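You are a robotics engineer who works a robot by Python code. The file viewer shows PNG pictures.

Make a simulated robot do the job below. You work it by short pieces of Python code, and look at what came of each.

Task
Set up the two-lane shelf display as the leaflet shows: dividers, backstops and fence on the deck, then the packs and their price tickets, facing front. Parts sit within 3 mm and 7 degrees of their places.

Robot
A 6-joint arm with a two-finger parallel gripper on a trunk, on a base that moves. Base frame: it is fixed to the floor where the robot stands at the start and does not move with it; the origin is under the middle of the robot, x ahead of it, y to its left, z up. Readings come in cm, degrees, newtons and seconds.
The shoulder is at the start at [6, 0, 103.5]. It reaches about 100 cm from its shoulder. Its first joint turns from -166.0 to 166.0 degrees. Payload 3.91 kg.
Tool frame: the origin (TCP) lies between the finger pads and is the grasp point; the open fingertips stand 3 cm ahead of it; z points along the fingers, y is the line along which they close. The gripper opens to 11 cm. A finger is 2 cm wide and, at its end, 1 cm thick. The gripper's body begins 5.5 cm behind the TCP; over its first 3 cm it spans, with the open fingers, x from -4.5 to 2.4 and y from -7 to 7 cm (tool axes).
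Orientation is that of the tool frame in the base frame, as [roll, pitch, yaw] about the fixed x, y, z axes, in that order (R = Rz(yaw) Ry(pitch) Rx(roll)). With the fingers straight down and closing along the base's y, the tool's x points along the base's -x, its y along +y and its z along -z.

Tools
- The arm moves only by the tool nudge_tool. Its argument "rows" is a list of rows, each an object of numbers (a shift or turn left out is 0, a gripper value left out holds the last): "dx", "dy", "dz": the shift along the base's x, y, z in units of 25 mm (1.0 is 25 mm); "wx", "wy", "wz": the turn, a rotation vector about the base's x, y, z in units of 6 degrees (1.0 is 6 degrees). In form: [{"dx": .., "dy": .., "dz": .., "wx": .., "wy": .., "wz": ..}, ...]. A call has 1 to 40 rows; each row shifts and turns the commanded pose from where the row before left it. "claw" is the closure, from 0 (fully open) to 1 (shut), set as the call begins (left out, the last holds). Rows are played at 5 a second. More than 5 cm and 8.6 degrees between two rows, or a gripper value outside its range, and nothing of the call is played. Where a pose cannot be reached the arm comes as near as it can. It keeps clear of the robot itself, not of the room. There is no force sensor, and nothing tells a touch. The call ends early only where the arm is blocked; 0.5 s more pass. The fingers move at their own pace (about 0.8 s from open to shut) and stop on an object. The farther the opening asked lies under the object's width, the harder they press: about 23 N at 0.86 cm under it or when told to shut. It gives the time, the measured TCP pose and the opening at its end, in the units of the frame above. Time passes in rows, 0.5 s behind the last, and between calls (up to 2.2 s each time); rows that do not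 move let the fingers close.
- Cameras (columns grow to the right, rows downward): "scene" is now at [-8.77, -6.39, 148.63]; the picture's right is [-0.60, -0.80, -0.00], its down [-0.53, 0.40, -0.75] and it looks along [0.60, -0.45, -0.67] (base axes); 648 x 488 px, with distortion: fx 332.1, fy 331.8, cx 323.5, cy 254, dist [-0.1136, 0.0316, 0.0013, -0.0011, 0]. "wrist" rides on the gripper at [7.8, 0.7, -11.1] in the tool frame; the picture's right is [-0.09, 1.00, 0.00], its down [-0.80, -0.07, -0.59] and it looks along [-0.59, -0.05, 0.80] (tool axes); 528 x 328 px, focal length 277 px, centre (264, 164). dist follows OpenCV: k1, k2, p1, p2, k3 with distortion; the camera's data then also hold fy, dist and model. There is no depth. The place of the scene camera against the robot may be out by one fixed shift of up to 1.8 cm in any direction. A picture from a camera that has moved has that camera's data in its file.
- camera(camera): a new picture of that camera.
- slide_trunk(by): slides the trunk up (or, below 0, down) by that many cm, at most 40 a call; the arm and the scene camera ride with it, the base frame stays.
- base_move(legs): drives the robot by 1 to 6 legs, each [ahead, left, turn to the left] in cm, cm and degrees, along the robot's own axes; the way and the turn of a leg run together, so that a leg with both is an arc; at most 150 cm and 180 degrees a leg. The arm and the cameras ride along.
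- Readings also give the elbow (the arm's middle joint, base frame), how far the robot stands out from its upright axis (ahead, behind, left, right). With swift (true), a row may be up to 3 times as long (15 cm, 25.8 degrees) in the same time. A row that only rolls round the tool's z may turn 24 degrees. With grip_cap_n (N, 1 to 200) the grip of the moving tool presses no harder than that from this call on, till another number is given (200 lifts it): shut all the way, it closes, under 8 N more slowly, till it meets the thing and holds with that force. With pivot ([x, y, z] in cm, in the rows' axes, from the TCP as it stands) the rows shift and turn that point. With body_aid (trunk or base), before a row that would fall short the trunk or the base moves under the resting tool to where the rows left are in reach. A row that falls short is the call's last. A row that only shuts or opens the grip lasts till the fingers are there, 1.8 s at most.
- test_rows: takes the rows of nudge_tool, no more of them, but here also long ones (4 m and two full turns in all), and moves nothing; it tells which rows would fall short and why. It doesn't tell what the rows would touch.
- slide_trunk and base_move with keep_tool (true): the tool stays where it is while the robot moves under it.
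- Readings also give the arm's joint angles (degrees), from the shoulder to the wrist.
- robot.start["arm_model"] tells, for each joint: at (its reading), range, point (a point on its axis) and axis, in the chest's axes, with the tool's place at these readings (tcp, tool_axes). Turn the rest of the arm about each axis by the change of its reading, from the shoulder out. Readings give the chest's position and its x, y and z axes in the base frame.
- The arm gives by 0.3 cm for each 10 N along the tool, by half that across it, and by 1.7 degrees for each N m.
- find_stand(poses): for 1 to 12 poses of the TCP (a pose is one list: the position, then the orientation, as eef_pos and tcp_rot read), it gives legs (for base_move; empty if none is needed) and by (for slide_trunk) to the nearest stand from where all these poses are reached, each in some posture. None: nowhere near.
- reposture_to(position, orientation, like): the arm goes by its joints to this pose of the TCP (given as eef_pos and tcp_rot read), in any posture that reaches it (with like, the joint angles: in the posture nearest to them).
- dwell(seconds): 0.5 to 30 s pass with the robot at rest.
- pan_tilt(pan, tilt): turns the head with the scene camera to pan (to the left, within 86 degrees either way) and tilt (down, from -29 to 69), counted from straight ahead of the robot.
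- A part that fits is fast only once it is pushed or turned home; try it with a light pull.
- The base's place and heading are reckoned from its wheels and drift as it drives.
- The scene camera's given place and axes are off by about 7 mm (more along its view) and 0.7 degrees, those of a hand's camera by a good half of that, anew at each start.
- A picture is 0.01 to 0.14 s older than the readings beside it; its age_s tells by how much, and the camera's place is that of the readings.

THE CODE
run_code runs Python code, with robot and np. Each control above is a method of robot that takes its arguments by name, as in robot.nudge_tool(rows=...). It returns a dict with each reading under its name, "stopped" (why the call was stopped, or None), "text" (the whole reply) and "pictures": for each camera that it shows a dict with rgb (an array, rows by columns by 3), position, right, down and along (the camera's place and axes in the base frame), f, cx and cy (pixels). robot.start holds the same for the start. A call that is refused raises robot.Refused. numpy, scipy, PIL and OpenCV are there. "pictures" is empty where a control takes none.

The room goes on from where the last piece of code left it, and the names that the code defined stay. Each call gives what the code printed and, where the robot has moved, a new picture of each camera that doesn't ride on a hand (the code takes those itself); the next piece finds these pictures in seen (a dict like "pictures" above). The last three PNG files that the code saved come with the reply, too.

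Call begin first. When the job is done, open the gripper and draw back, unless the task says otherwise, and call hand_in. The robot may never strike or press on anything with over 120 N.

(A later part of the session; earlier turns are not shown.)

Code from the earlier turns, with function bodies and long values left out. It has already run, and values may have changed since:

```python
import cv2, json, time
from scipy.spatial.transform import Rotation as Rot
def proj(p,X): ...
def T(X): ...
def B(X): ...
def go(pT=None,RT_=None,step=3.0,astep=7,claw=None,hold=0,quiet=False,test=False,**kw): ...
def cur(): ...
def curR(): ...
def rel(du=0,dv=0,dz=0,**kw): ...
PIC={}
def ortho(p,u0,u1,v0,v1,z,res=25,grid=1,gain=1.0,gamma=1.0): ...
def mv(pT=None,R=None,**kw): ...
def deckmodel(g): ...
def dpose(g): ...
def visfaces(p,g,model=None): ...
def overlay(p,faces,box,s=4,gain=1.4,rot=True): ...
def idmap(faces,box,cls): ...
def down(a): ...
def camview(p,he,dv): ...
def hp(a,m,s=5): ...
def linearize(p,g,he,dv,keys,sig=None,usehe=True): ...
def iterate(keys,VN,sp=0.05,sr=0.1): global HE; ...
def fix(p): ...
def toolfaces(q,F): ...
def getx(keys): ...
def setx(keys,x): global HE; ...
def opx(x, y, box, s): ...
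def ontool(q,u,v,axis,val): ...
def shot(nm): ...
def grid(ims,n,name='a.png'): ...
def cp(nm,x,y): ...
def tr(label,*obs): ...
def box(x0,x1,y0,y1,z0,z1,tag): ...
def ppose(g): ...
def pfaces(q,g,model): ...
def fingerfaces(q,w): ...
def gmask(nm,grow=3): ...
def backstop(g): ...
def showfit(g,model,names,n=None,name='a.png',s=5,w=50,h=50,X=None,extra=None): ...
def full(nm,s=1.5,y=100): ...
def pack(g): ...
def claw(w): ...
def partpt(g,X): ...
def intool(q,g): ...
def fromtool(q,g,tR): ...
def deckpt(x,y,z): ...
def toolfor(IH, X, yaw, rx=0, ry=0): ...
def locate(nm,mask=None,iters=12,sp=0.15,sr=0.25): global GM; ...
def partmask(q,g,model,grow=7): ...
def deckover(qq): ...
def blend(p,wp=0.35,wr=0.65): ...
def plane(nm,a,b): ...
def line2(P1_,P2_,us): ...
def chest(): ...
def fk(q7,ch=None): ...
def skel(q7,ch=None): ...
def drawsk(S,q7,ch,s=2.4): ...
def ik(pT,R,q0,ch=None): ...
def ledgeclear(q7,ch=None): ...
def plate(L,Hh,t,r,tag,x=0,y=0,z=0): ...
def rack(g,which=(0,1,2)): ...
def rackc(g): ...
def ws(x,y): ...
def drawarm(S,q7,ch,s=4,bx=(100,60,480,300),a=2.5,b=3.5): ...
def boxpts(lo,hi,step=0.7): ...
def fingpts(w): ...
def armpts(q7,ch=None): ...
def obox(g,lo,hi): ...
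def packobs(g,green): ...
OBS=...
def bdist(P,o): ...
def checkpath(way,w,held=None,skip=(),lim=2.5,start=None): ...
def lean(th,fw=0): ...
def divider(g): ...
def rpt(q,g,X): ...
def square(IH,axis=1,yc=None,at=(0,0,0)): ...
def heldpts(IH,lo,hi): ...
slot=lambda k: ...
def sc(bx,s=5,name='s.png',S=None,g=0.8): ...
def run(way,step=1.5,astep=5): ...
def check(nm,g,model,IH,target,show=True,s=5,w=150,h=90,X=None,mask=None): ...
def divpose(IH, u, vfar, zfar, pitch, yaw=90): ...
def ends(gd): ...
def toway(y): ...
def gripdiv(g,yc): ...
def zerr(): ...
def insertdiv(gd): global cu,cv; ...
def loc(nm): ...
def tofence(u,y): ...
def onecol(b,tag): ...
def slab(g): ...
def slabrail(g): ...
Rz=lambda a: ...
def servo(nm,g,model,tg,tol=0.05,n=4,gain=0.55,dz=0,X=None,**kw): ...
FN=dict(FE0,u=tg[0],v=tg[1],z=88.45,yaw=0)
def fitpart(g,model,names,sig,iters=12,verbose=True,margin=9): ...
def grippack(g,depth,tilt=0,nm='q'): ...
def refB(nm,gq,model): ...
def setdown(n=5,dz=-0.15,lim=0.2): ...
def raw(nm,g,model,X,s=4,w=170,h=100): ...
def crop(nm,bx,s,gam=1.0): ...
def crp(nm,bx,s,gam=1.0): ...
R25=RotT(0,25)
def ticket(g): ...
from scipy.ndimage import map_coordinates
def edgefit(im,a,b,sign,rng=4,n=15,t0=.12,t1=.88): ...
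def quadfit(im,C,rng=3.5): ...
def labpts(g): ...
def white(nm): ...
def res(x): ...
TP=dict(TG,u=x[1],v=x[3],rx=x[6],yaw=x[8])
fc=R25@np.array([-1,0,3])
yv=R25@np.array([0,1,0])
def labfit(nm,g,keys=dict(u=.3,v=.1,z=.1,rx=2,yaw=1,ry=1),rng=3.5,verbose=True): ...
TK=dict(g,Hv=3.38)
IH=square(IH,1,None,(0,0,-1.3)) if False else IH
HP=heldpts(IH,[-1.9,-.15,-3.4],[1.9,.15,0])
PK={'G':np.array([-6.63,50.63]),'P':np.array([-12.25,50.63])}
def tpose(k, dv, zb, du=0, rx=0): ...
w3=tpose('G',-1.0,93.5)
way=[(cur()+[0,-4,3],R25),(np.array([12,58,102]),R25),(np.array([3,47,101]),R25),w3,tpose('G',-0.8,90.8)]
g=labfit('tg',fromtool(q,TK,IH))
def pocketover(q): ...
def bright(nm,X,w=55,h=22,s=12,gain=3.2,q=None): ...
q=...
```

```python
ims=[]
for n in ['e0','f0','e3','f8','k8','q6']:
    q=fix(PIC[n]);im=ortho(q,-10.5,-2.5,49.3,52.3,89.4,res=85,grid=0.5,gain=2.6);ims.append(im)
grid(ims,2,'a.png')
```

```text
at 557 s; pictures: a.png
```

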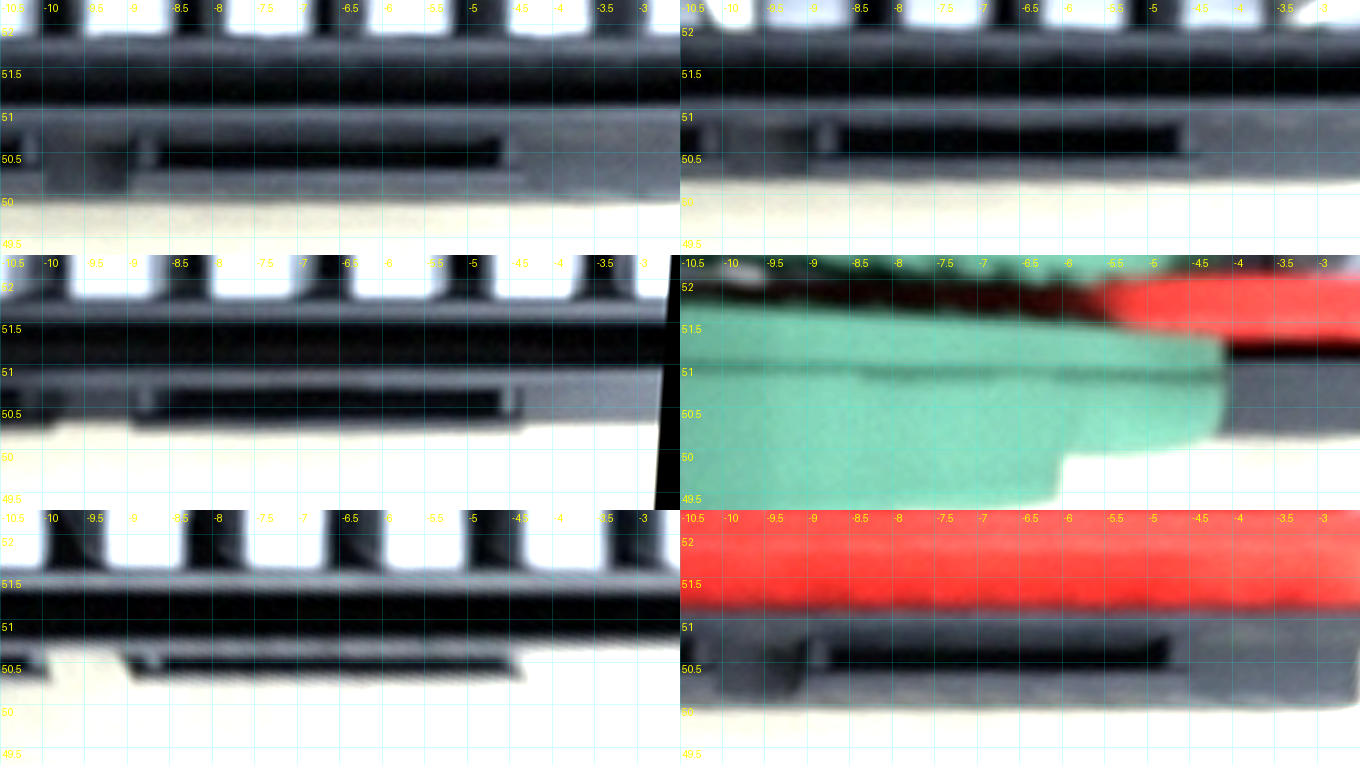

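```python
PK={'G':np.array([-6.67,50.58]),'P':np.array([-12.27,50.58])}
def sample(q,P):
    uv=proj(q,np.array([B(p) for p in P.reshape(-1,3)]));im=q['rgb'].astype(float).mean(2)
    return map_coordinates(im,[uv[:,1],uv[:,0]],order=1,mode='nearest').reshape(P.shape[:-1])
def pocketu(q,k,verbose=True):
    u0=PK[k][0];us=np.arange(-2.8,2.8,.02)+u0;zs=np.linspace(89.15,89.5,8)
    P=np.array([[[u,50.18,z] for u in us] for z in zs]);I=sample(q,P).mean(0);d=np.gradient(cv2.GaussianBlur(I[None],(0,0),2)[0]);out=[]
    for s in(-1,1):
        m=np.abs(us-u0-s*2.27)<0.3;g=np.where(m,-s*d,-9);i=g.argmax();w=np.clip(g-0.5*g[i],0,None)*(np.abs(us-us[i])<.15);out.append(w@us/w.sum())
    zs=np.arange(89.0,90.3,.02);P=np.array([[[u,50.38,z] for u in np.linspace(u0-1.8,u0+1.8,30)] for z in zs]);I=sample(q,P).mean(1);g=-np.gradient(I)*(np.abs(zs-89.45)<.35);i=g.argmax();w=np.clip(g-0.5*g[i],0,None);zt=w@zs/w.sum()
    if verbose:print(' pocket edges',np.round(out,2),'centre %.2f width %.2f  front wall top z %.2f'%(np.mean(out),out[1]-out[0],zt))
    return np.mean(out),zt
def tbot(g):
    Rm,t=ppose(g);return T(t+Rm@[0,0,-g['Hv']])
def tlook(nm,k,show=True):
    q=shot(nm);g=labfit(nm,fromtool(q,TK,IH),keys=dict(u=.1,v=.05,z=.05,rx=3,yaw=1,ry=1),verbose=False);uc,zt=pocketu(q,k);b=tbot(g);b0=tbot(fromtool(q,TK,IH))
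    print(' bottom',b0.round(2),'du %.2f dv %.2f dz over wall %.2f'%(b[0]-uc,b0[1]-PK[k][1],b0[2]-zt),'lean %.1f'%g['rx'],'in tool',rpt(q,g,[0,0,-1.2]).round(2))
    if show:
        showfit(fromtool(q,TK,IH),ticket,[nm],X=[PK[k][0],50.6,90.8],s=10,w=60,h=48,extra=pocketover)
        grid([bright(nm,[PK[k][0],50.6,89.6],gain=2.5)],1,'b.png')
    return b[0]-uc
for n in ['tf','tg']:pocketu(fix(PIC[n]),'G')
go(*tpose('G',-0.45,90.3,rx=3),step=0.4,astep=2,hold=2)
du=tlook('th','G')
```

```text
pocket edges [-9.02 -4.45] centre -6.74 width 4.57  front wall top z 89.62
 pocket edges [-8.99 -4.41] centre -6.70 width 4.58  front wall top z 89.53
 T [-6.66 47.98 94.62] err [-0.05 -0.13  0.05] rot err [-0.26 -0.06 -0.32] grip 3.72 q [28.5, -12.8, 0.0, 116.7, -14.1, 50.4, 29.4] t 557.8 
 pocket edges [-9.01 -4.42] centre -6.72 width 4.59  front wall top z 89.45
 bottom [-6.68 50.07 90.31] du 0.05 dv -0.51 dz over wall 0.86 lean 2.5 in tool [-0.67  0.07  2.76]
at 558 s; pictures: scene, a.png, b.png
```

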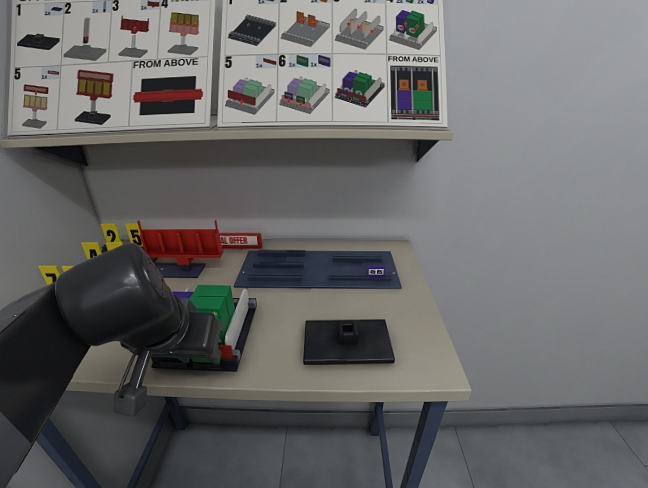

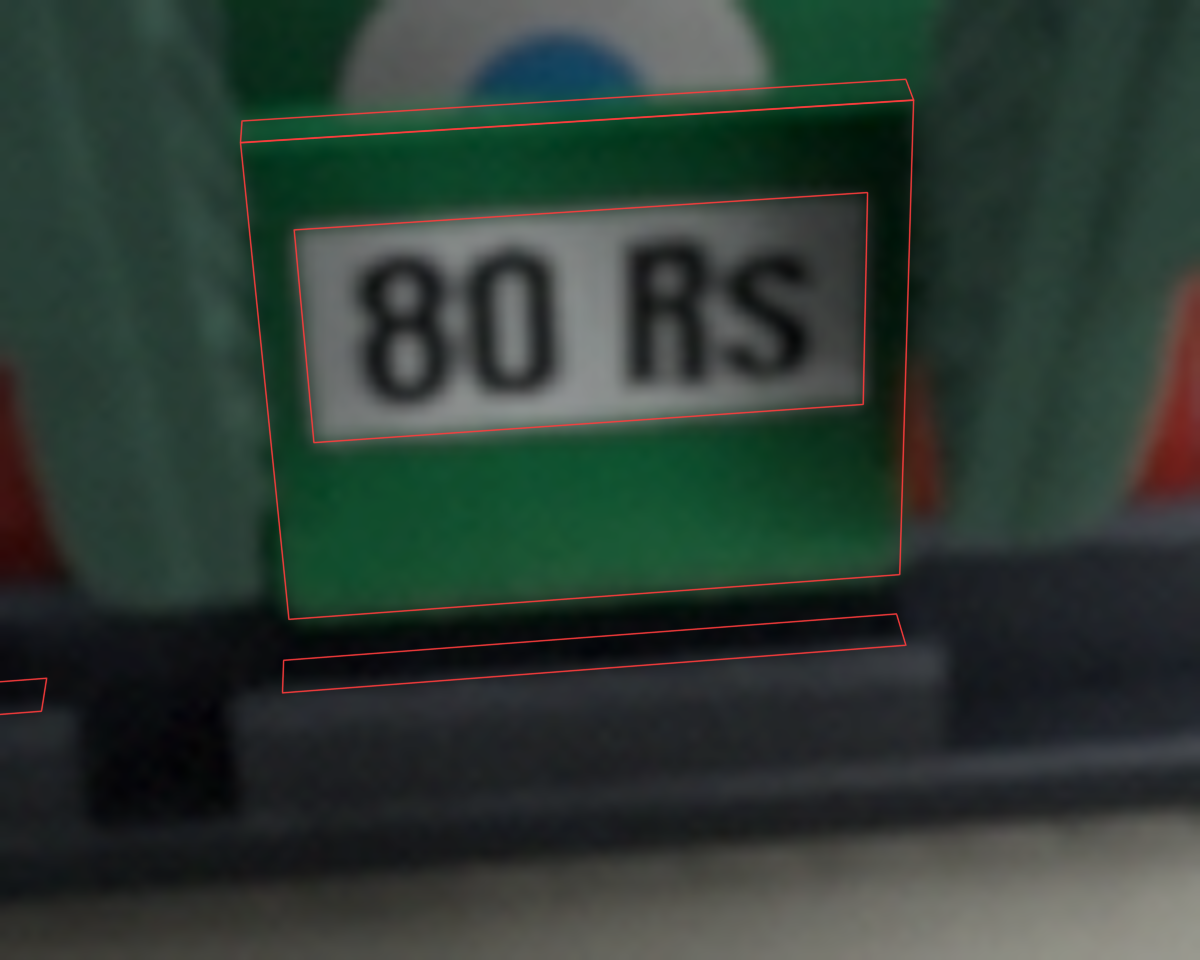

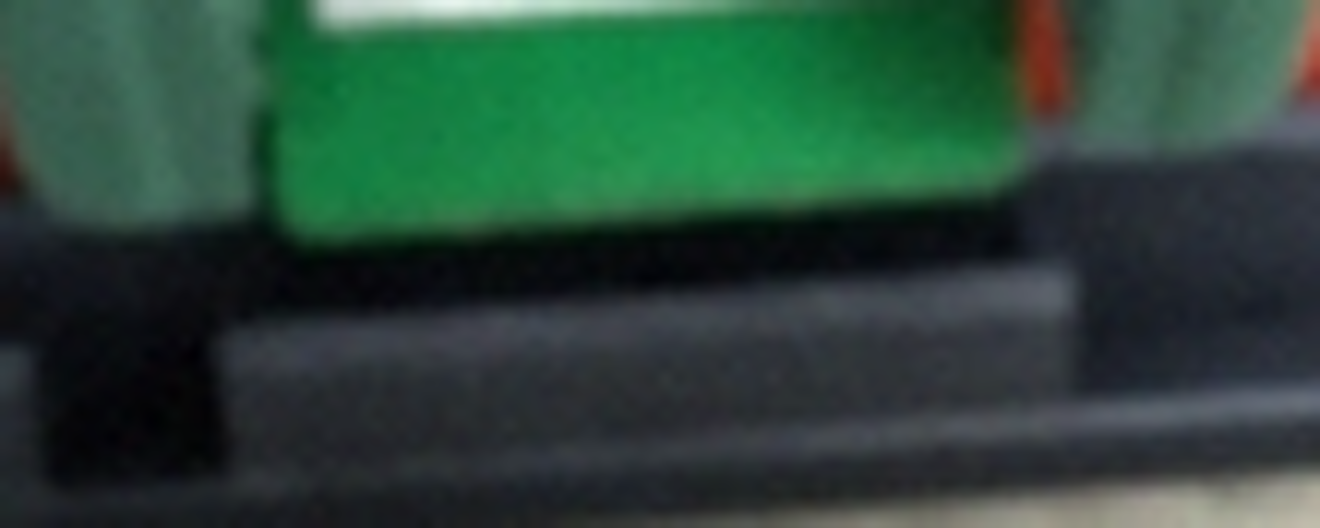

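```python
go(*tpose('G',-0.3,89.75,du=-0.03,rx=3),step=0.2,hold=2)
du=tlook('ti','G',False)
go(*tpose('G',-0.1,89.72,du=-0.03,rx=3),step=0.1,hold=2)
du=tlook('tj','G',False)
go(*tpose('G',0.06,89.70,du=-0.03,rx=3),step=0.08,hold=2)
du=tlook('tk','G')
grid([bright(n,[PK['G'][0],50.6,89.6],gain=2.5,h=16) for n in ['ti','tj','tk']],1,'b.png')
```

```text
T [-6.61 48.3  94.03] err [0.03 0.04 0.01] rot err [-0.26 -0.06 -0.32] grip 3.72 q [28.8, -12.1, 0.0, 117.2, -14.2, 49.3, 29.4] t 558.8 
 pocket edges [-9.06 -4.49] centre -6.78 width 4.57  front wall top z 89.39
 bottom [-6.68 50.28 89.75] du 0.10 dv -0.30 dz over wall 0.36 lean 2.9 in tool [-0.67  0.07  2.76]
 T [-6.64 48.47 94.04] err [-0.    0.02  0.05] rot err [-0.26 -0.06 -0.32] grip 3.72 q [29.0, -11.8, 0.0, 117.0, -14.1, 49.1, 29.2] t 559.9 
 pocket edges [-9.05 -4.48] centre -6.76 width 4.57  front wall top z 89.42
 bottom [-6.69 50.47 89.73] du 0.08 dv -0.11 dz over wall 0.31 lean 2.8 in tool [-0.67  0.07  2.76]
 T [-6.55 48.67 93.97] err [ 0.08  0.06 -0.  ] rot err [-0.26 -0.06 -0.32] grip 3.72 q [29.1, -11.6, 0.0, 117.0, -14.1, 48.8, 29.1] t 561.0 
 pocket edges [-9.03 -4.46] centre -6.75 width 4.57  front wall top z 89.52
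 bottom [-6.66 50.65 89.69] du 0.09 dv 0.07 dz over wall 0.17 lean 2.9 in tool [-0.66  0.07  2.75]
at 561 s; pictures: scene, a.png, b.png
```

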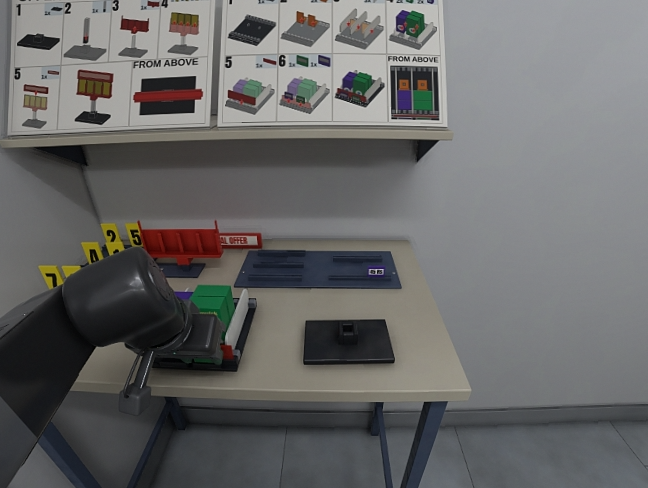

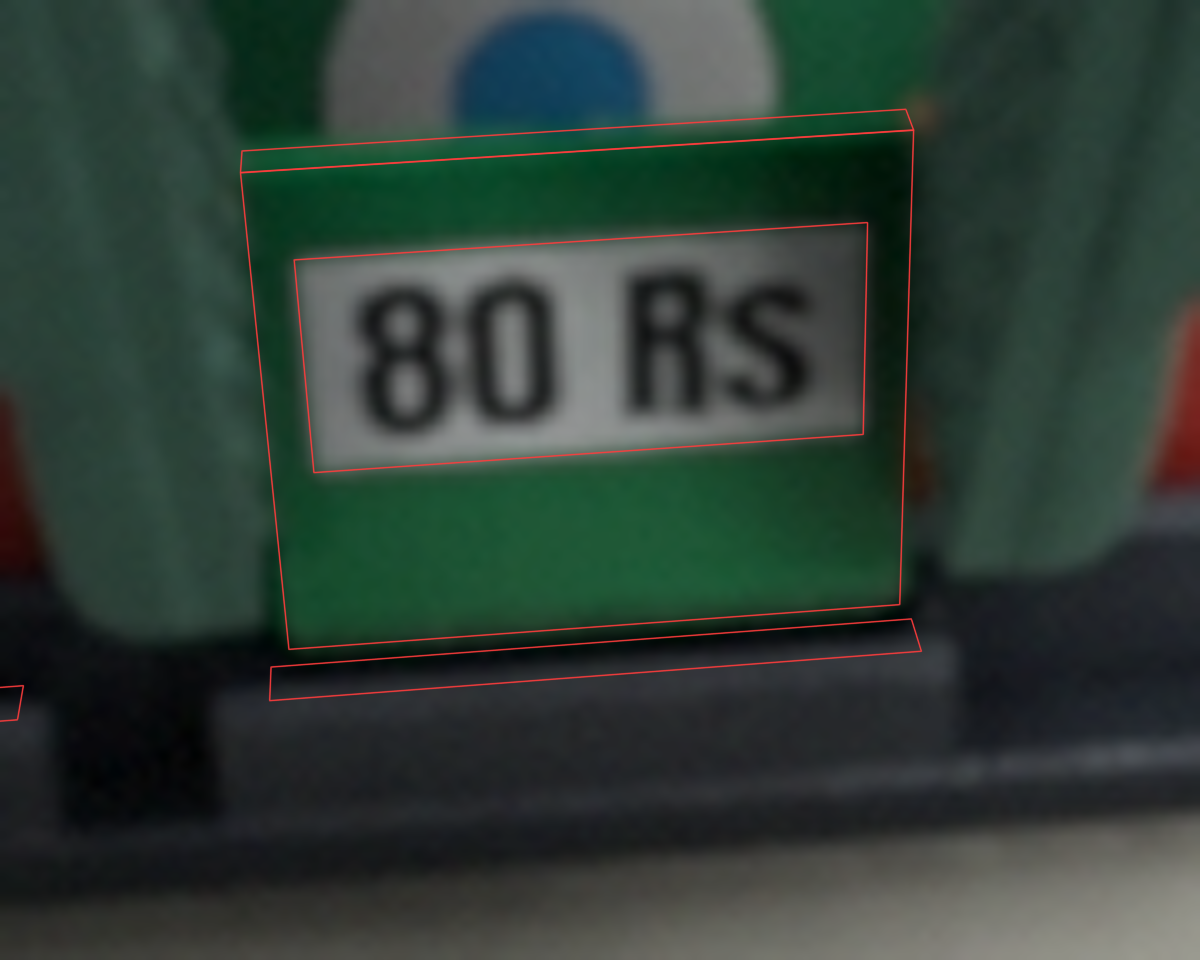

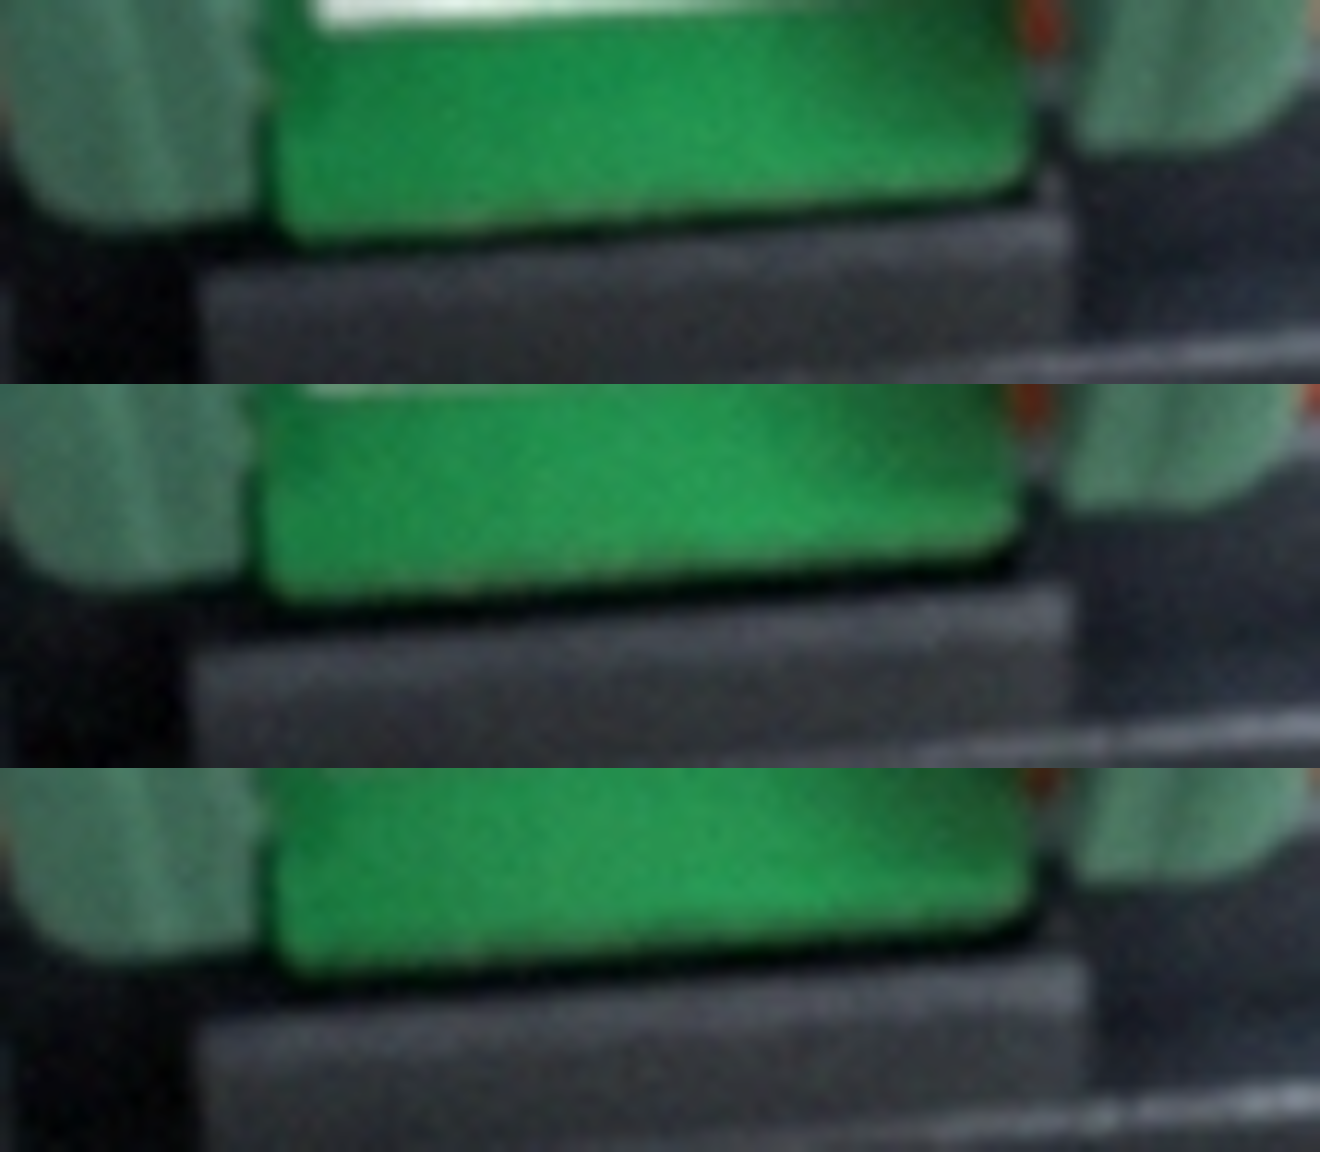

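```python
rel(du=-0.08,dv=-0.02,hold=2)
du=tlook('tl','G',False)
ns=[]
for i in range(3):
    rel(dz=-0.17,step=0.1,hold=1);du=tlook('tm%d'%i,'G',False);ns.append('tm%d'%i)
    if zerr()>0.3:print('contact?');break
grid([bright(n,[PK['G'][0],50.6,89.6],gain=2.5,h=16) for n in ns],1,'b.png')
```

```text
T [-6.7  48.65 93.94] err [ 0.02  0.05 -0.03] rot err [-0.26 -0.06 -0.32] grip 3.72 q [28.9, -11.6, 0.0, 117.1, -14.3, 48.8, 29.5] t 561.7 
 pocket edges [-9.04 -4.47] centre -6.76 width 4.57  front wall top z 89.52
 bottom [-6.76 50.63 89.68] du -0.00 dv 0.05 dz over wall 0.16 lean 2.8 in tool [-0.66  0.07  2.75]
 T [-6.59 48.69 93.96] err [0.12 0.09 0.16] rot err [-0.26 -0.06 -0.32] grip 3.72 q [29.0, -11.6, 0.0, 117.2, -14.3, 48.6, 29.4] t 562.4 
 pocket edges [-9.04 -4.49] centre -6.76 width 4.56  front wall top z 89.51
 bottom [-6.73 50.64 89.58] du 0.04 dv 0.06 dz over wall 0.08 lean 2.9 in tool [-0.67  0.07  2.75]
 T [-6.57 48.54 93.6 ] err [ 0.14 -0.06 -0.03] rot err [-0.06 -0.15 -0.17] grip 3.72 q [28.9, -11.5, 0.0, 117.5, -14.5, 48.2, 29.7] t 563.1 
 pocket edges [-9.03 -4.48] centre -6.76 width 4.55  front wall top z 89.77
 bottom [-6.72 50.6  89.35] du 0.04 dv 0.02 dz over wall -0.42 lean 3.0 in tool [-0.67  0.07  2.75]
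 T [-6.58 48.51 93.58] err [ 0.13 -0.09  0.12] rot err [ 0.14 -0.15 -0.07] grip 3.72 q [28.7, -11.6, 0.0, 117.8, -14.9, 47.8, 30.0] t 563.9 
 pocket edges [-9.01 -4.48] centre -6.74 width 4.53  front wall top z 89.63
 bottom [-6.72 50.59 89.23] du 0.03 dv 0.01 dz over wall -0.39 lean 3.1 in tool [-0.67  0.06  2.76]
at 564 s; pictures: scene, b.png
```

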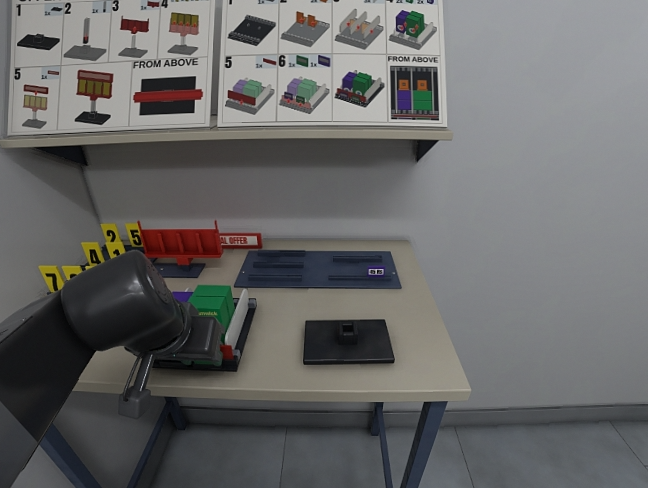

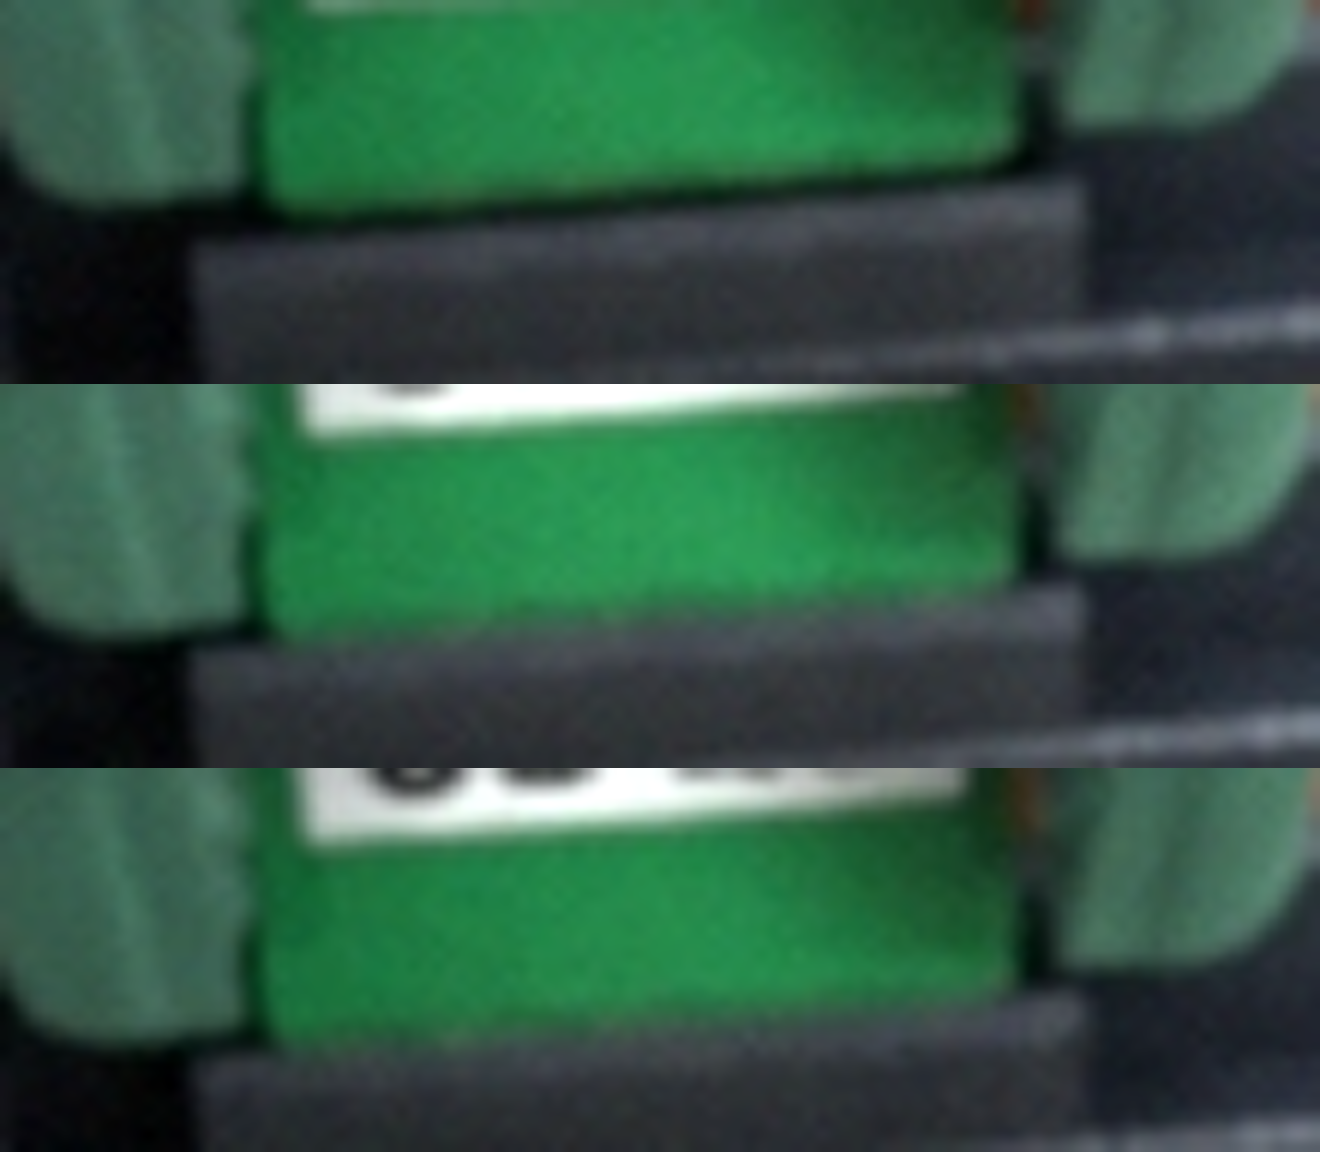

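```python
rel(dz=0.35,step=0.15,hold=1);du=tlook('tn0','G',False)
rel(dv=0.15,step=0.08,hold=2);du=tlook('tn1','G',False)
ns=['tn1']
for i in range(3):
    rel(dz=-0.17,step=0.1,hold=1);du=tlook('to%d'%i,'G',False);ns.append('to%d'%i)
    if zerr()>0.25:print('contact?');break
grid([bright(n,[PK['G'][0],50.6,89.6],gain=2.5,h=14) for n in ns],1,'b.png')
```

```text
T [-6.6  48.72 93.73] err [ 0.11  0.13 -0.08] rot err [ 0.04 -0.15 -0.07] grip 3.72 q [28.8, -11.6, 0.0, 117.5, -14.7, 48.2, 29.8] t 564.8 
 pocket edges [-9.04 -4.49] centre -6.76 width 4.55  front wall top z 89.50
 bottom [-6.72 50.68 89.51] du 0.05 dv 0.10 dz over wall 0.02 lean 3.1 in tool [-0.67  0.07  2.76]
 T [-6.69 48.94 93.78] err [ 0.03  0.19 -0.03] rot err [ 0.04 -0.15 -0.07] grip 3.72 q [29.0, -11.3, 0.0, 117.4, -14.6, 48.0, 29.7] t 565.7 
 pocket edges [-9.04 -4.49] centre -6.77 width 4.55  front wall top z 89.56
 bottom [-6.76 50.85 89.53] du 0.02 dv 0.27 dz over wall -0.03 lean 3.1 in tool [-0.67  0.07  2.76]
 T [-6.67 48.78 93.7 ] err [0.04 0.03 0.06] rot err [ 0.04 -0.15 -0.07] grip 3.72 q [28.8, -11.2, 0.0, 117.6, -14.8, 47.7, 30.0] t 566.5 
 pocket edges [-9.03 -4.46] centre -6.75 width 4.57  front wall top z 89.52
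 bottom [-6.76 50.78 89.39] du -0.00 dv 0.20 dz over wall -0.13 lean 3.1 in tool [-0.67  0.07  2.76]
 T [-6.62 48.72 93.5 ] err [ 0.09 -0.03  0.03] rot err [ 0.14 -0.15 -0.07] grip 3.72 q [29.0, -11.2, 0.0, 117.8, -14.8, 47.4, 29.9] t 567.2 
 pocket edges [-9.04 -4.48] centre -6.76 width 4.56  front wall top z 89.42
 bottom [-6.74 50.77 89.21] du 0.02 dv 0.19 dz over wall -0.21 lean 3.2 in tool [-0.67  0.07  2.76]
 T [-6.59 48.8  93.4 ] err [0.12 0.05 0.1 ] rot err [ 0.24 -0.06 -0.22] grip 3.72 q [28.9, -11.1, 0.0, 118.1, -15.0, 47.0, 30.2] t 567.9 
 pocket edges [-9.01 -4.44] centre -6.73 width 4.57  front wall top z 89.43
 bottom [-6.73 50.8  89.07] du -0.00 dv 0.22 dz over wall -0.36 lean 3.2 in tool [-0.67  0.06  2.76]
at 568 s; pictures: scene, b.png
```

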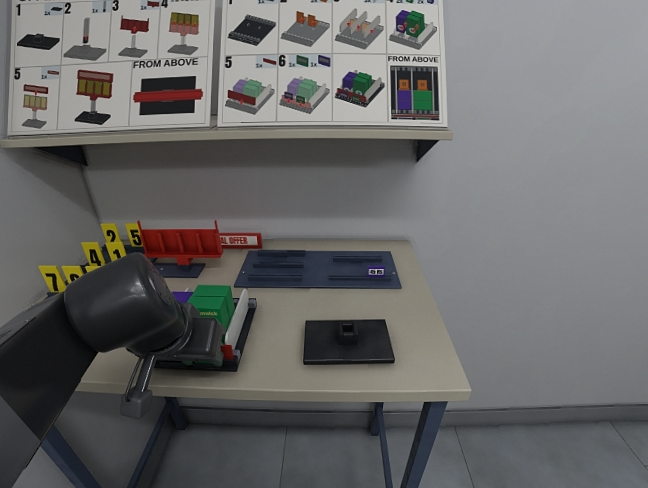

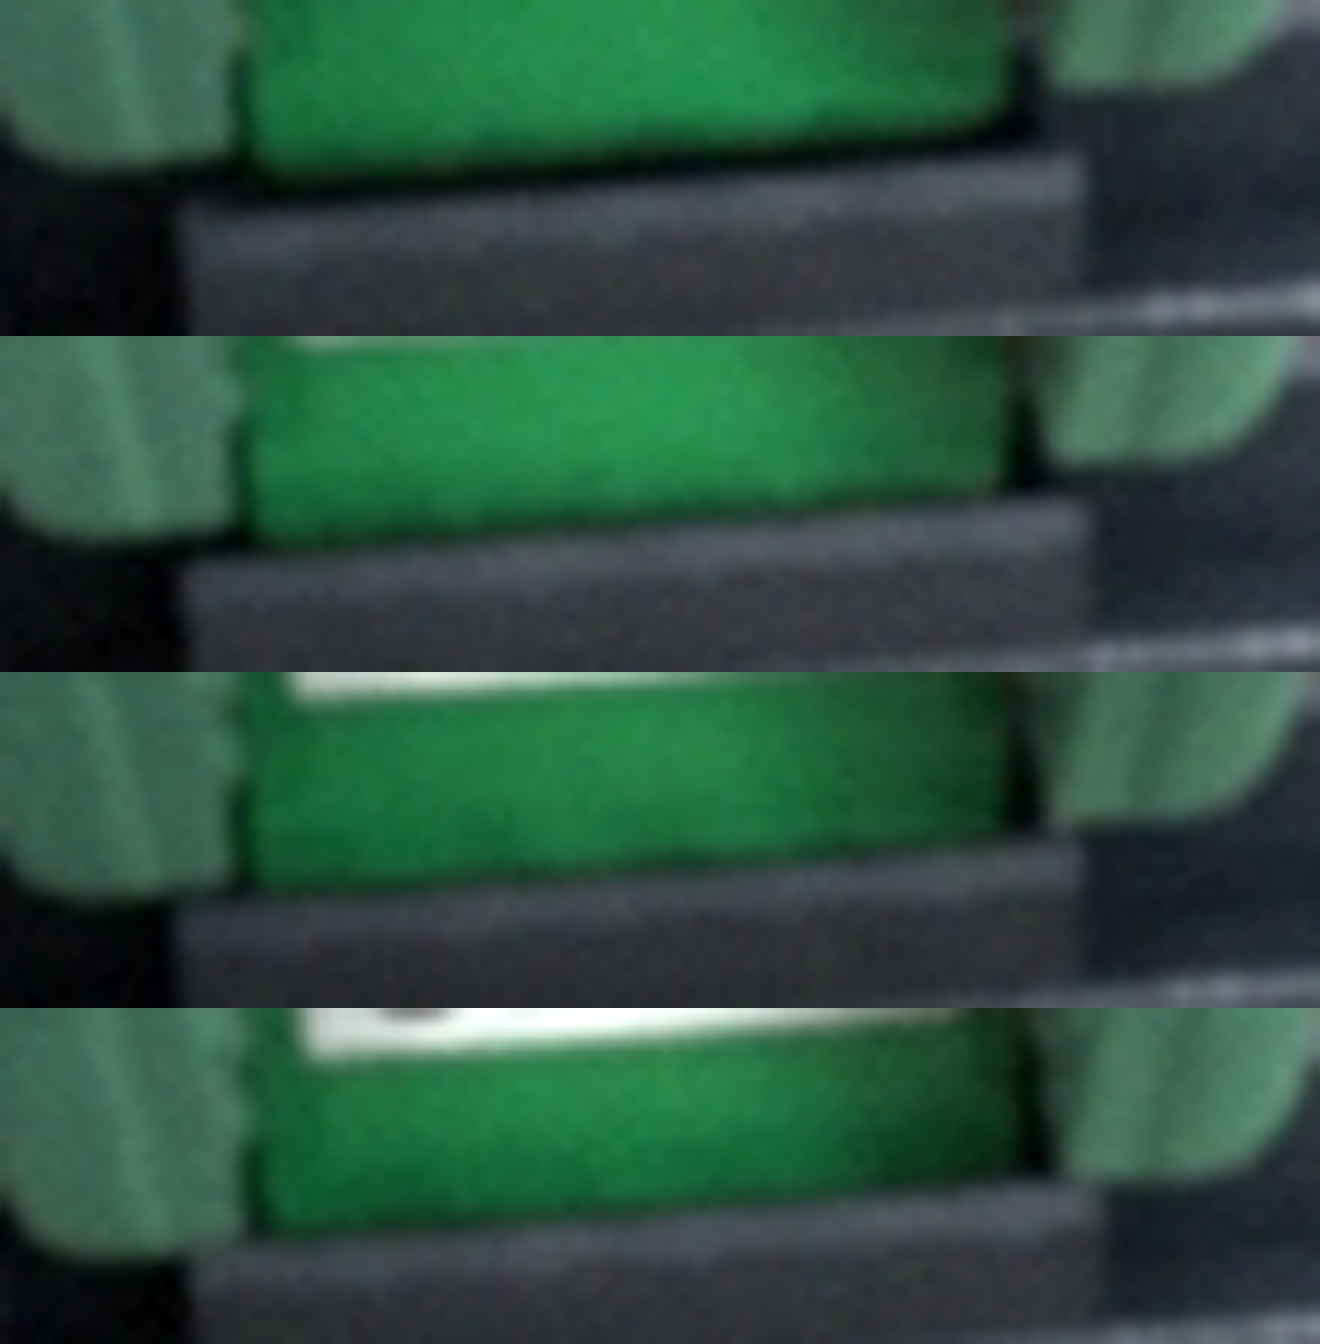

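```python
def cmdbot():
    R=curR();return cur()+R@(IH[0]+IH[1]@[0,0,-TK['Hv']])
b=cmdbot();print(b);dvv=b[1]-PK['G'][1];duu=b[0]-PK['G'][0];ns=[]
for i,(z,rx) in enumerate([(88.85,2.2),(88.68,1.5),(88.52,1.2),(88.38,1.0),(88.24,1.0),(88.1,1.0)]):
    go(*tpose('G',dvv,z,du=duu,rx=rx),step=0.1,astep=1,hold=1);du=tlook('tp%d'%i,'G',False);ns.append('tp%d'%i)
    if zerr()>0.24:print('contact?');break
grid([bright(n,[PK['G'][0],50.6,89.9],gain=2.5,h=14) for n in ns[-4:]],1,'b.png')
```

```text
[-6.78 50.77 89.03]
 T [-6.55 48.87 93.31] err [0.17 0.07 0.16] rot err [0.33 0.03 0.23] grip 3.72 q [29.3, -10.6, 0.0, 117.8, -14.1, 47.3, 29.1] t 568.8 
 pocket edges [-9.   -4.44] centre -6.72 width 4.56  front wall top z 89.49
 bottom [-6.72 50.81 88.92] du -0.00 dv 0.23 dz over wall -0.57 lean 2.7 in tool [-0.67  0.06  2.75]
 T [-6.67 48.91 93.08] err [0.04 0.05 0.08] rot err [ 0.34 -0.06 -0.02] grip 3.72 q [29.5, -10.1, 0.0, 117.4, -13.5, 47.7, 28.6] t 569.4 
 pocket edges [-8.98 -4.4 ] centre -6.69 width 4.58  front wall top z 89.45
 bottom [-6.76 50.8  88.71] du -0.06 dv 0.22 dz over wall -0.73 lean 2.2 in tool [-0.67  0.06  2.76]
 T [-6.83 48.91 92.91] err [-0.11  0.02  0.06] rot err [ 0.24  0.02 -0.07] grip 3.72 q [29.6, -9.8, 0.0, 117.3, -13.3, 47.8, 28.5] t 570.1 
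 pocket edges [-9.02 -4.37] centre -6.70 width 4.65  front wall top z 89.43
 bottom [-6.82 50.79 88.54] du -0.12 dv 0.21 dz over wall -0.88 lean 1.7 in tool [-0.67  0.06  2.76]
 T [-6.82 48.92 92.89] err [-0.1   0.02  0.17] rot err [0.13 0.11 0.07] grip 3.72 q [29.8, -9.7, 0.0, 117.2, -12.9, 47.9, 28.0] t 570.8 
 pocket edges [-9.   -4.36] centre -6.68 width 4.64  front wall top z 89.36
 bottom [-6.82 50.79 88.45] du -0.14 dv 0.21 dz over wall -0.90 lean 1.4 in tool [-0.67  0.07  2.76]
 T [-6.81 48.89 92.87] err [-0.1  -0.    0.29] rot err [ 0.43  0.11 -0.12] grip 3.72 q [29.7, -9.8, 0.0, 117.4, -13.2, 47.7, 28.3] t 571.5 
 pocket edges [-8.99 -4.34] centre -6.67 width 4.65  front wall top z 89.37
 bottom [-6.82 50.79 88.44] du -0.15 dv 0.21 dz over wall -0.93 lean 1.8 in tool [-0.68  0.07  2.76]
contact?
at 572 s; pictures: scene, b.png
```

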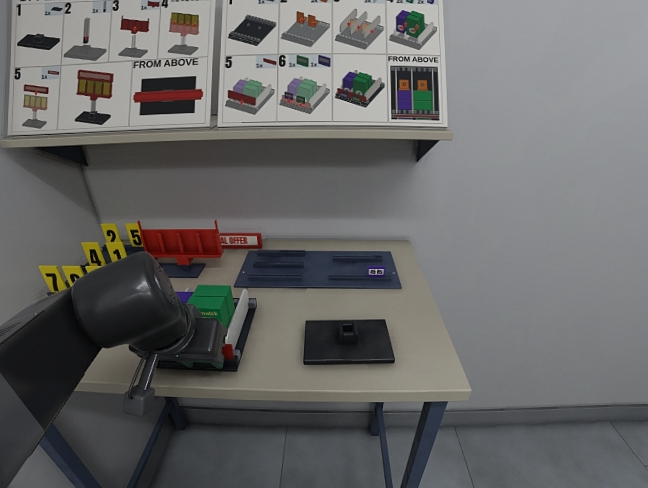

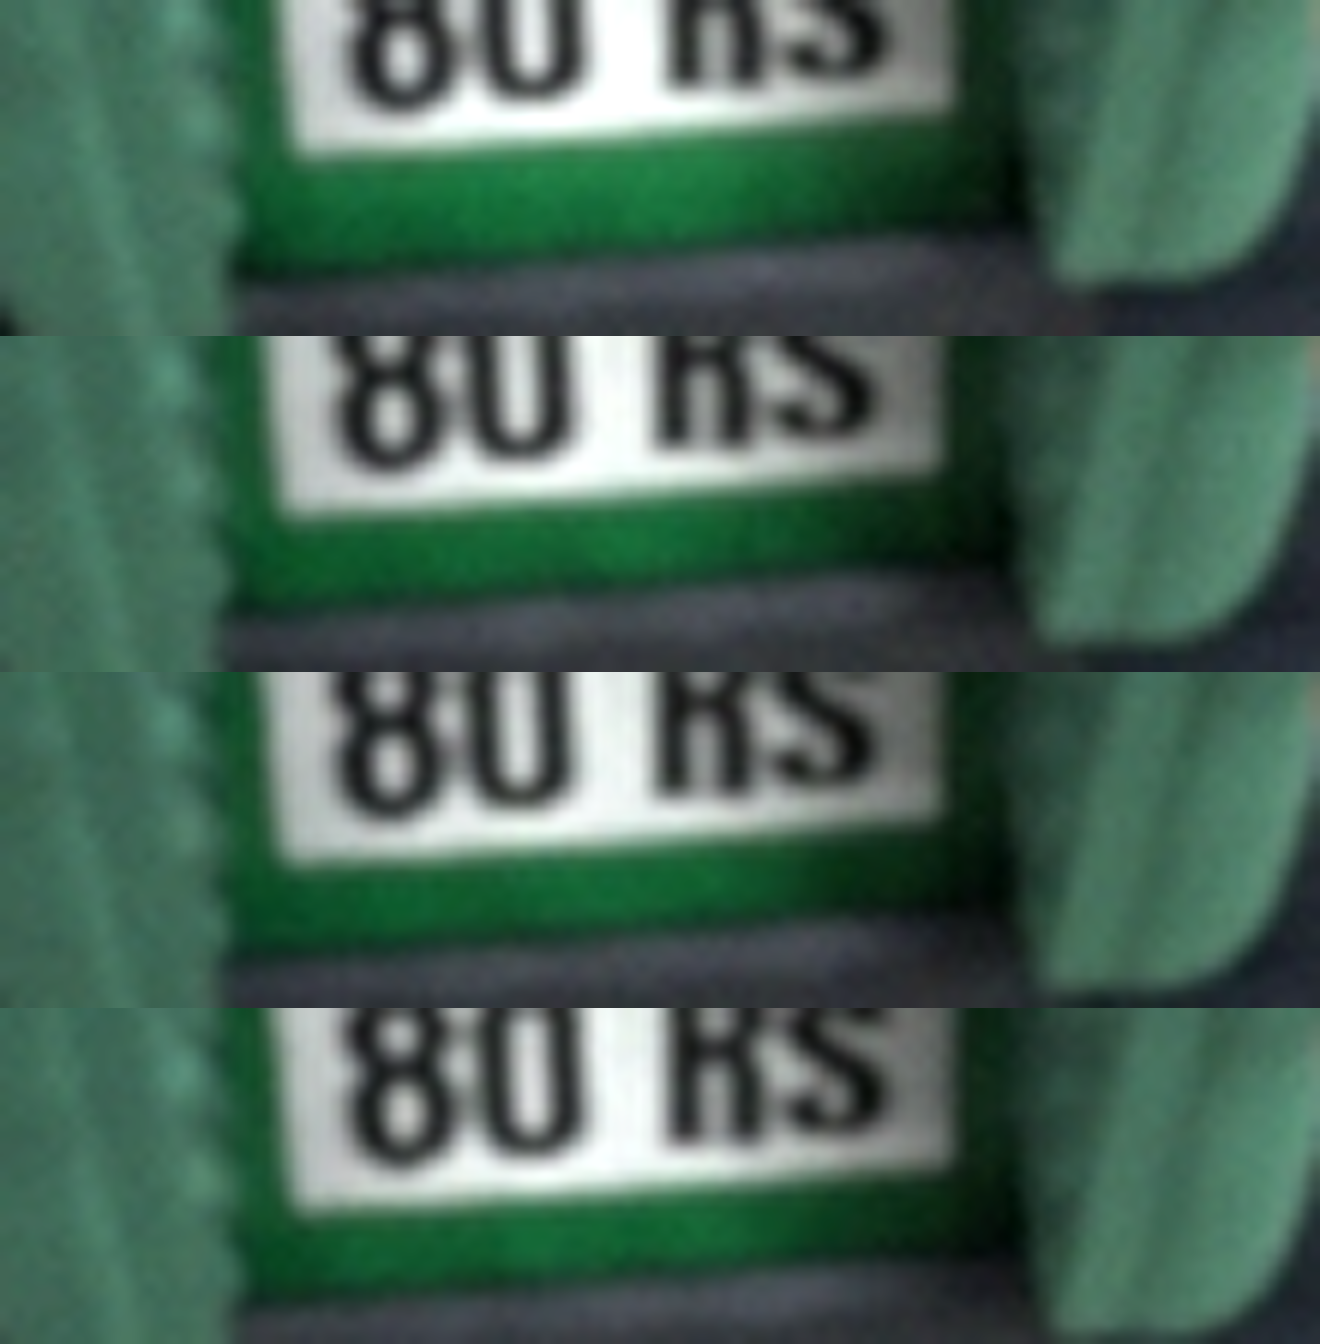

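```python
rel(dz=0.17,du=0.02,hold=1)
go(claw=claw(4.6),hold=5)
q=shot('tq0')
rel(dv=-0.8,dz=0.6,step=0.3,hold=1,quiet=True)
rel(dv=-1.0,dz=2.0,step=0.6,hold=2)
go(claw=claw(8),hold=4,quiet=True)
q=shot('tq1')
TGp=dict(TK,u=-6.75,v=50.75,z=91.85,rx=0,yaw=0,ry=0)
g=labfit('tq1',TGp);pocketu(q,'G')
showfit(g,ticket,['tq1'],X=[-8,50.6,90.8],s=7,w=100,h=55,extra=lambda q:pocketover(q)+pfaces(q,FN,slab))
```

```text
T [-6.81 48.91 92.89] err [-0.11  0.02  0.14] rot err [ 0.13  0.11 -0.03] grip 3.72 q [29.9, -9.7, 0.0, 117.1, -12.9, 48.1, 27.9] t 572.0 
 T [-6.66 48.89 92.73] err [ 0.03 -0.01 -0.02] rot err [ 0.13  0.11 -0.03] grip 4.63 q [30.0, -9.7, 0.0, 117.3, -12.8, 47.9, 27.9] t 573.8 
 T [-6.49 47.18 95.36] err [0.2  0.08 0.01] rot err [ 0.13  0.11 -0.03] grip 4.63 q [28.0, -14.2, 0.0, 115.6, -12.8, 54.3, 28.5] t 576.2 
tq1 {'u': -6.73, 'v': 50.87, 'z': 92.01, 'rx': -1.42, 'yaw': -0.08, 'ry': -0.04} cost 2.6
 pocket edges [-8.98 -4.43] centre -6.70 width 4.56  front wall top z 89.54
at 578 s; pictures: scene, a.png
```

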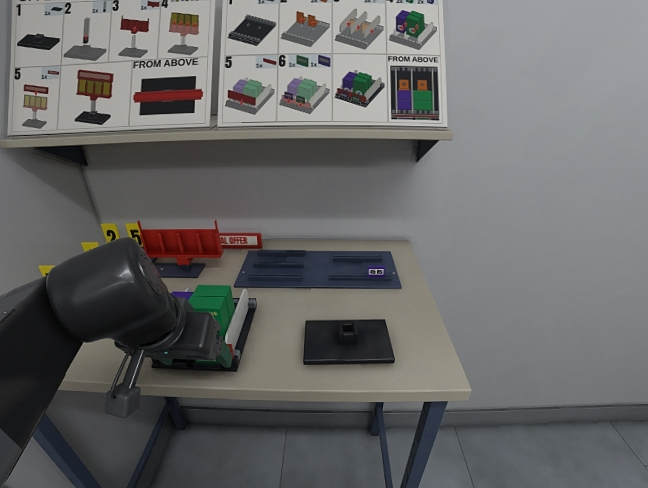

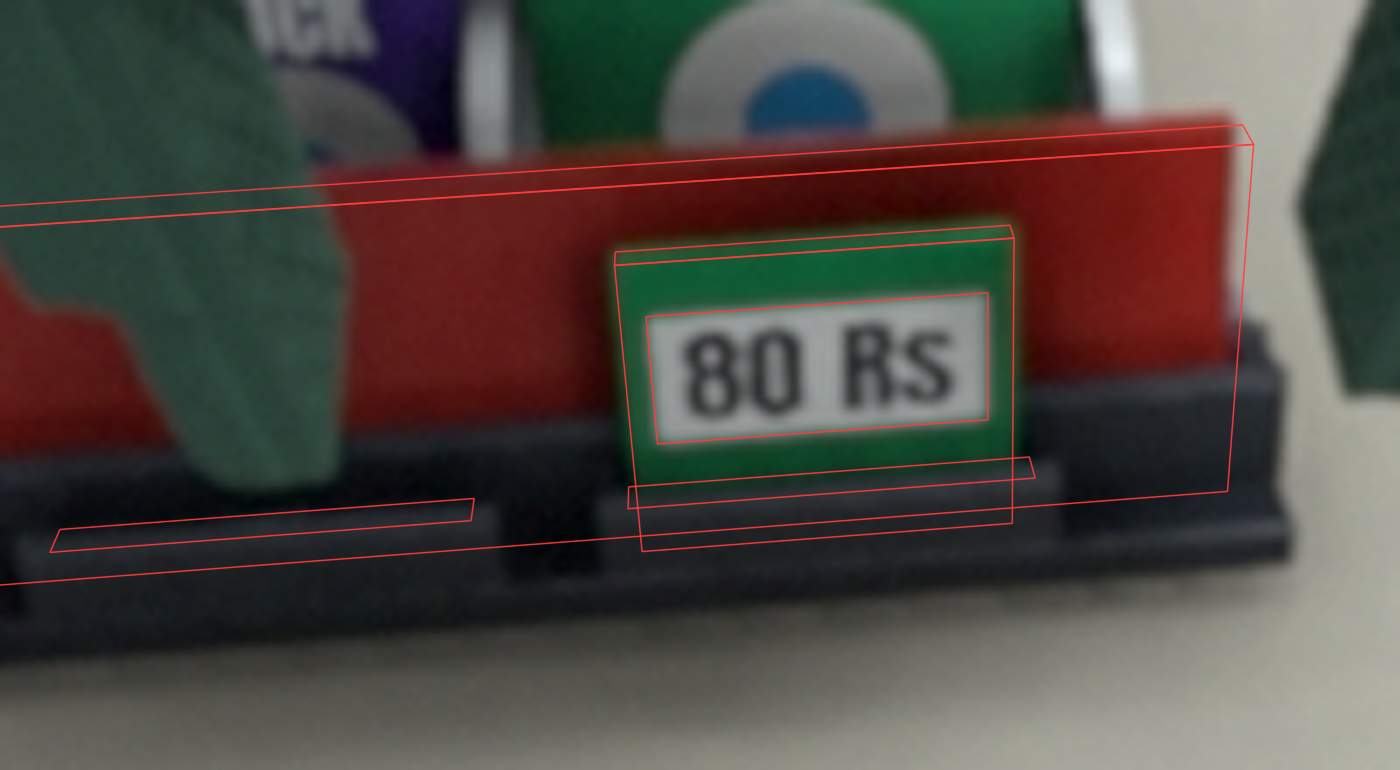

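```python
OBS['TGp']=obox(TGp,[-1.9,-.2,80],[1.9,.2,91.9]);IHG=IH
PPk=np.array([23.01,77.2,90.37])-fc-0.08*yv
way=[(np.array([-6.6,46.5,99.5]),R25),(np.array([3,47,102]),R25),(np.array([14,58,102]),R25),(PPk+[0,-3,4],R25),(PPk+[0,-0.3,2.3],R25),(PPk,R25)]
checkpath(way,5.5,lim=3)
go(claw=claw(5.5),hold=3,quiet=True)
run(way[:4],step=1.8);go(hold=2,quiet=True)
q=shot('pa0');g=labfit('pa0',TP)
showfit(g,ticket,['pa0'],s=7,w=85,h=60)
```

```text
[-6.6 46.5 99.5] q [ 28. -16.   0. 109. -11.  64.  26.] min|q5| 58 max|q6| 27 {'fing-DM': 2.9, 'fing-DR': 2.9, 'fing-FN': 2.7}
[  3.  47. 102.] q [ 55. -14.   0. 101.   2.  67.  -4.] min|q5| 64 max|q6| 22 {}
[ 14.  58. 102.] q [ 72.   7.   0.  83.   9.  66. -23.] min|q5| 66 max|q6| 23 {}
[23.09 72.03 96.67] q [ 76.  31.   0.  62.  11.  65. -28.] min|q5| 64 max|q6| 28 {}
[23.09 74.73 94.97] q [ 75.  34.   0.  60.  11.  64. -26.] min|q5| 64 max|q6| 27 {'fing-tickP': 0.8, 'arm-ledge': 2.4, 'fing-railT': 2.7}
[23.09 75.03 92.67] q [ 75.  35.   0.  61.  11.  61. -27.] min|q5| 61 max|q6| 27 {'fing-table': 1.2, 'fing-tickP': 0.4, 'fing-railT': 0.5}
  resync [-0.01  0.4  -2.63] [ 1.1  -0.09  0.12]
 T [23.11 71.94 96.64] err [ 0.01 -0.06 -0.02] rot err [-0.07  0.   -0.1 ] grip 5.54 q [75.9, 30.1, 0.0, 62.8, 11.2, 64.6, -27.4] t 587.9 
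pa0 {'u': 23.02, 'v': 76.84, 'z': 91.77, 'rx': -3.22, 'yaw': 0.13, 'ry': 0.08} cost 0.3
at 589 s; pictures: scene, a.png
```

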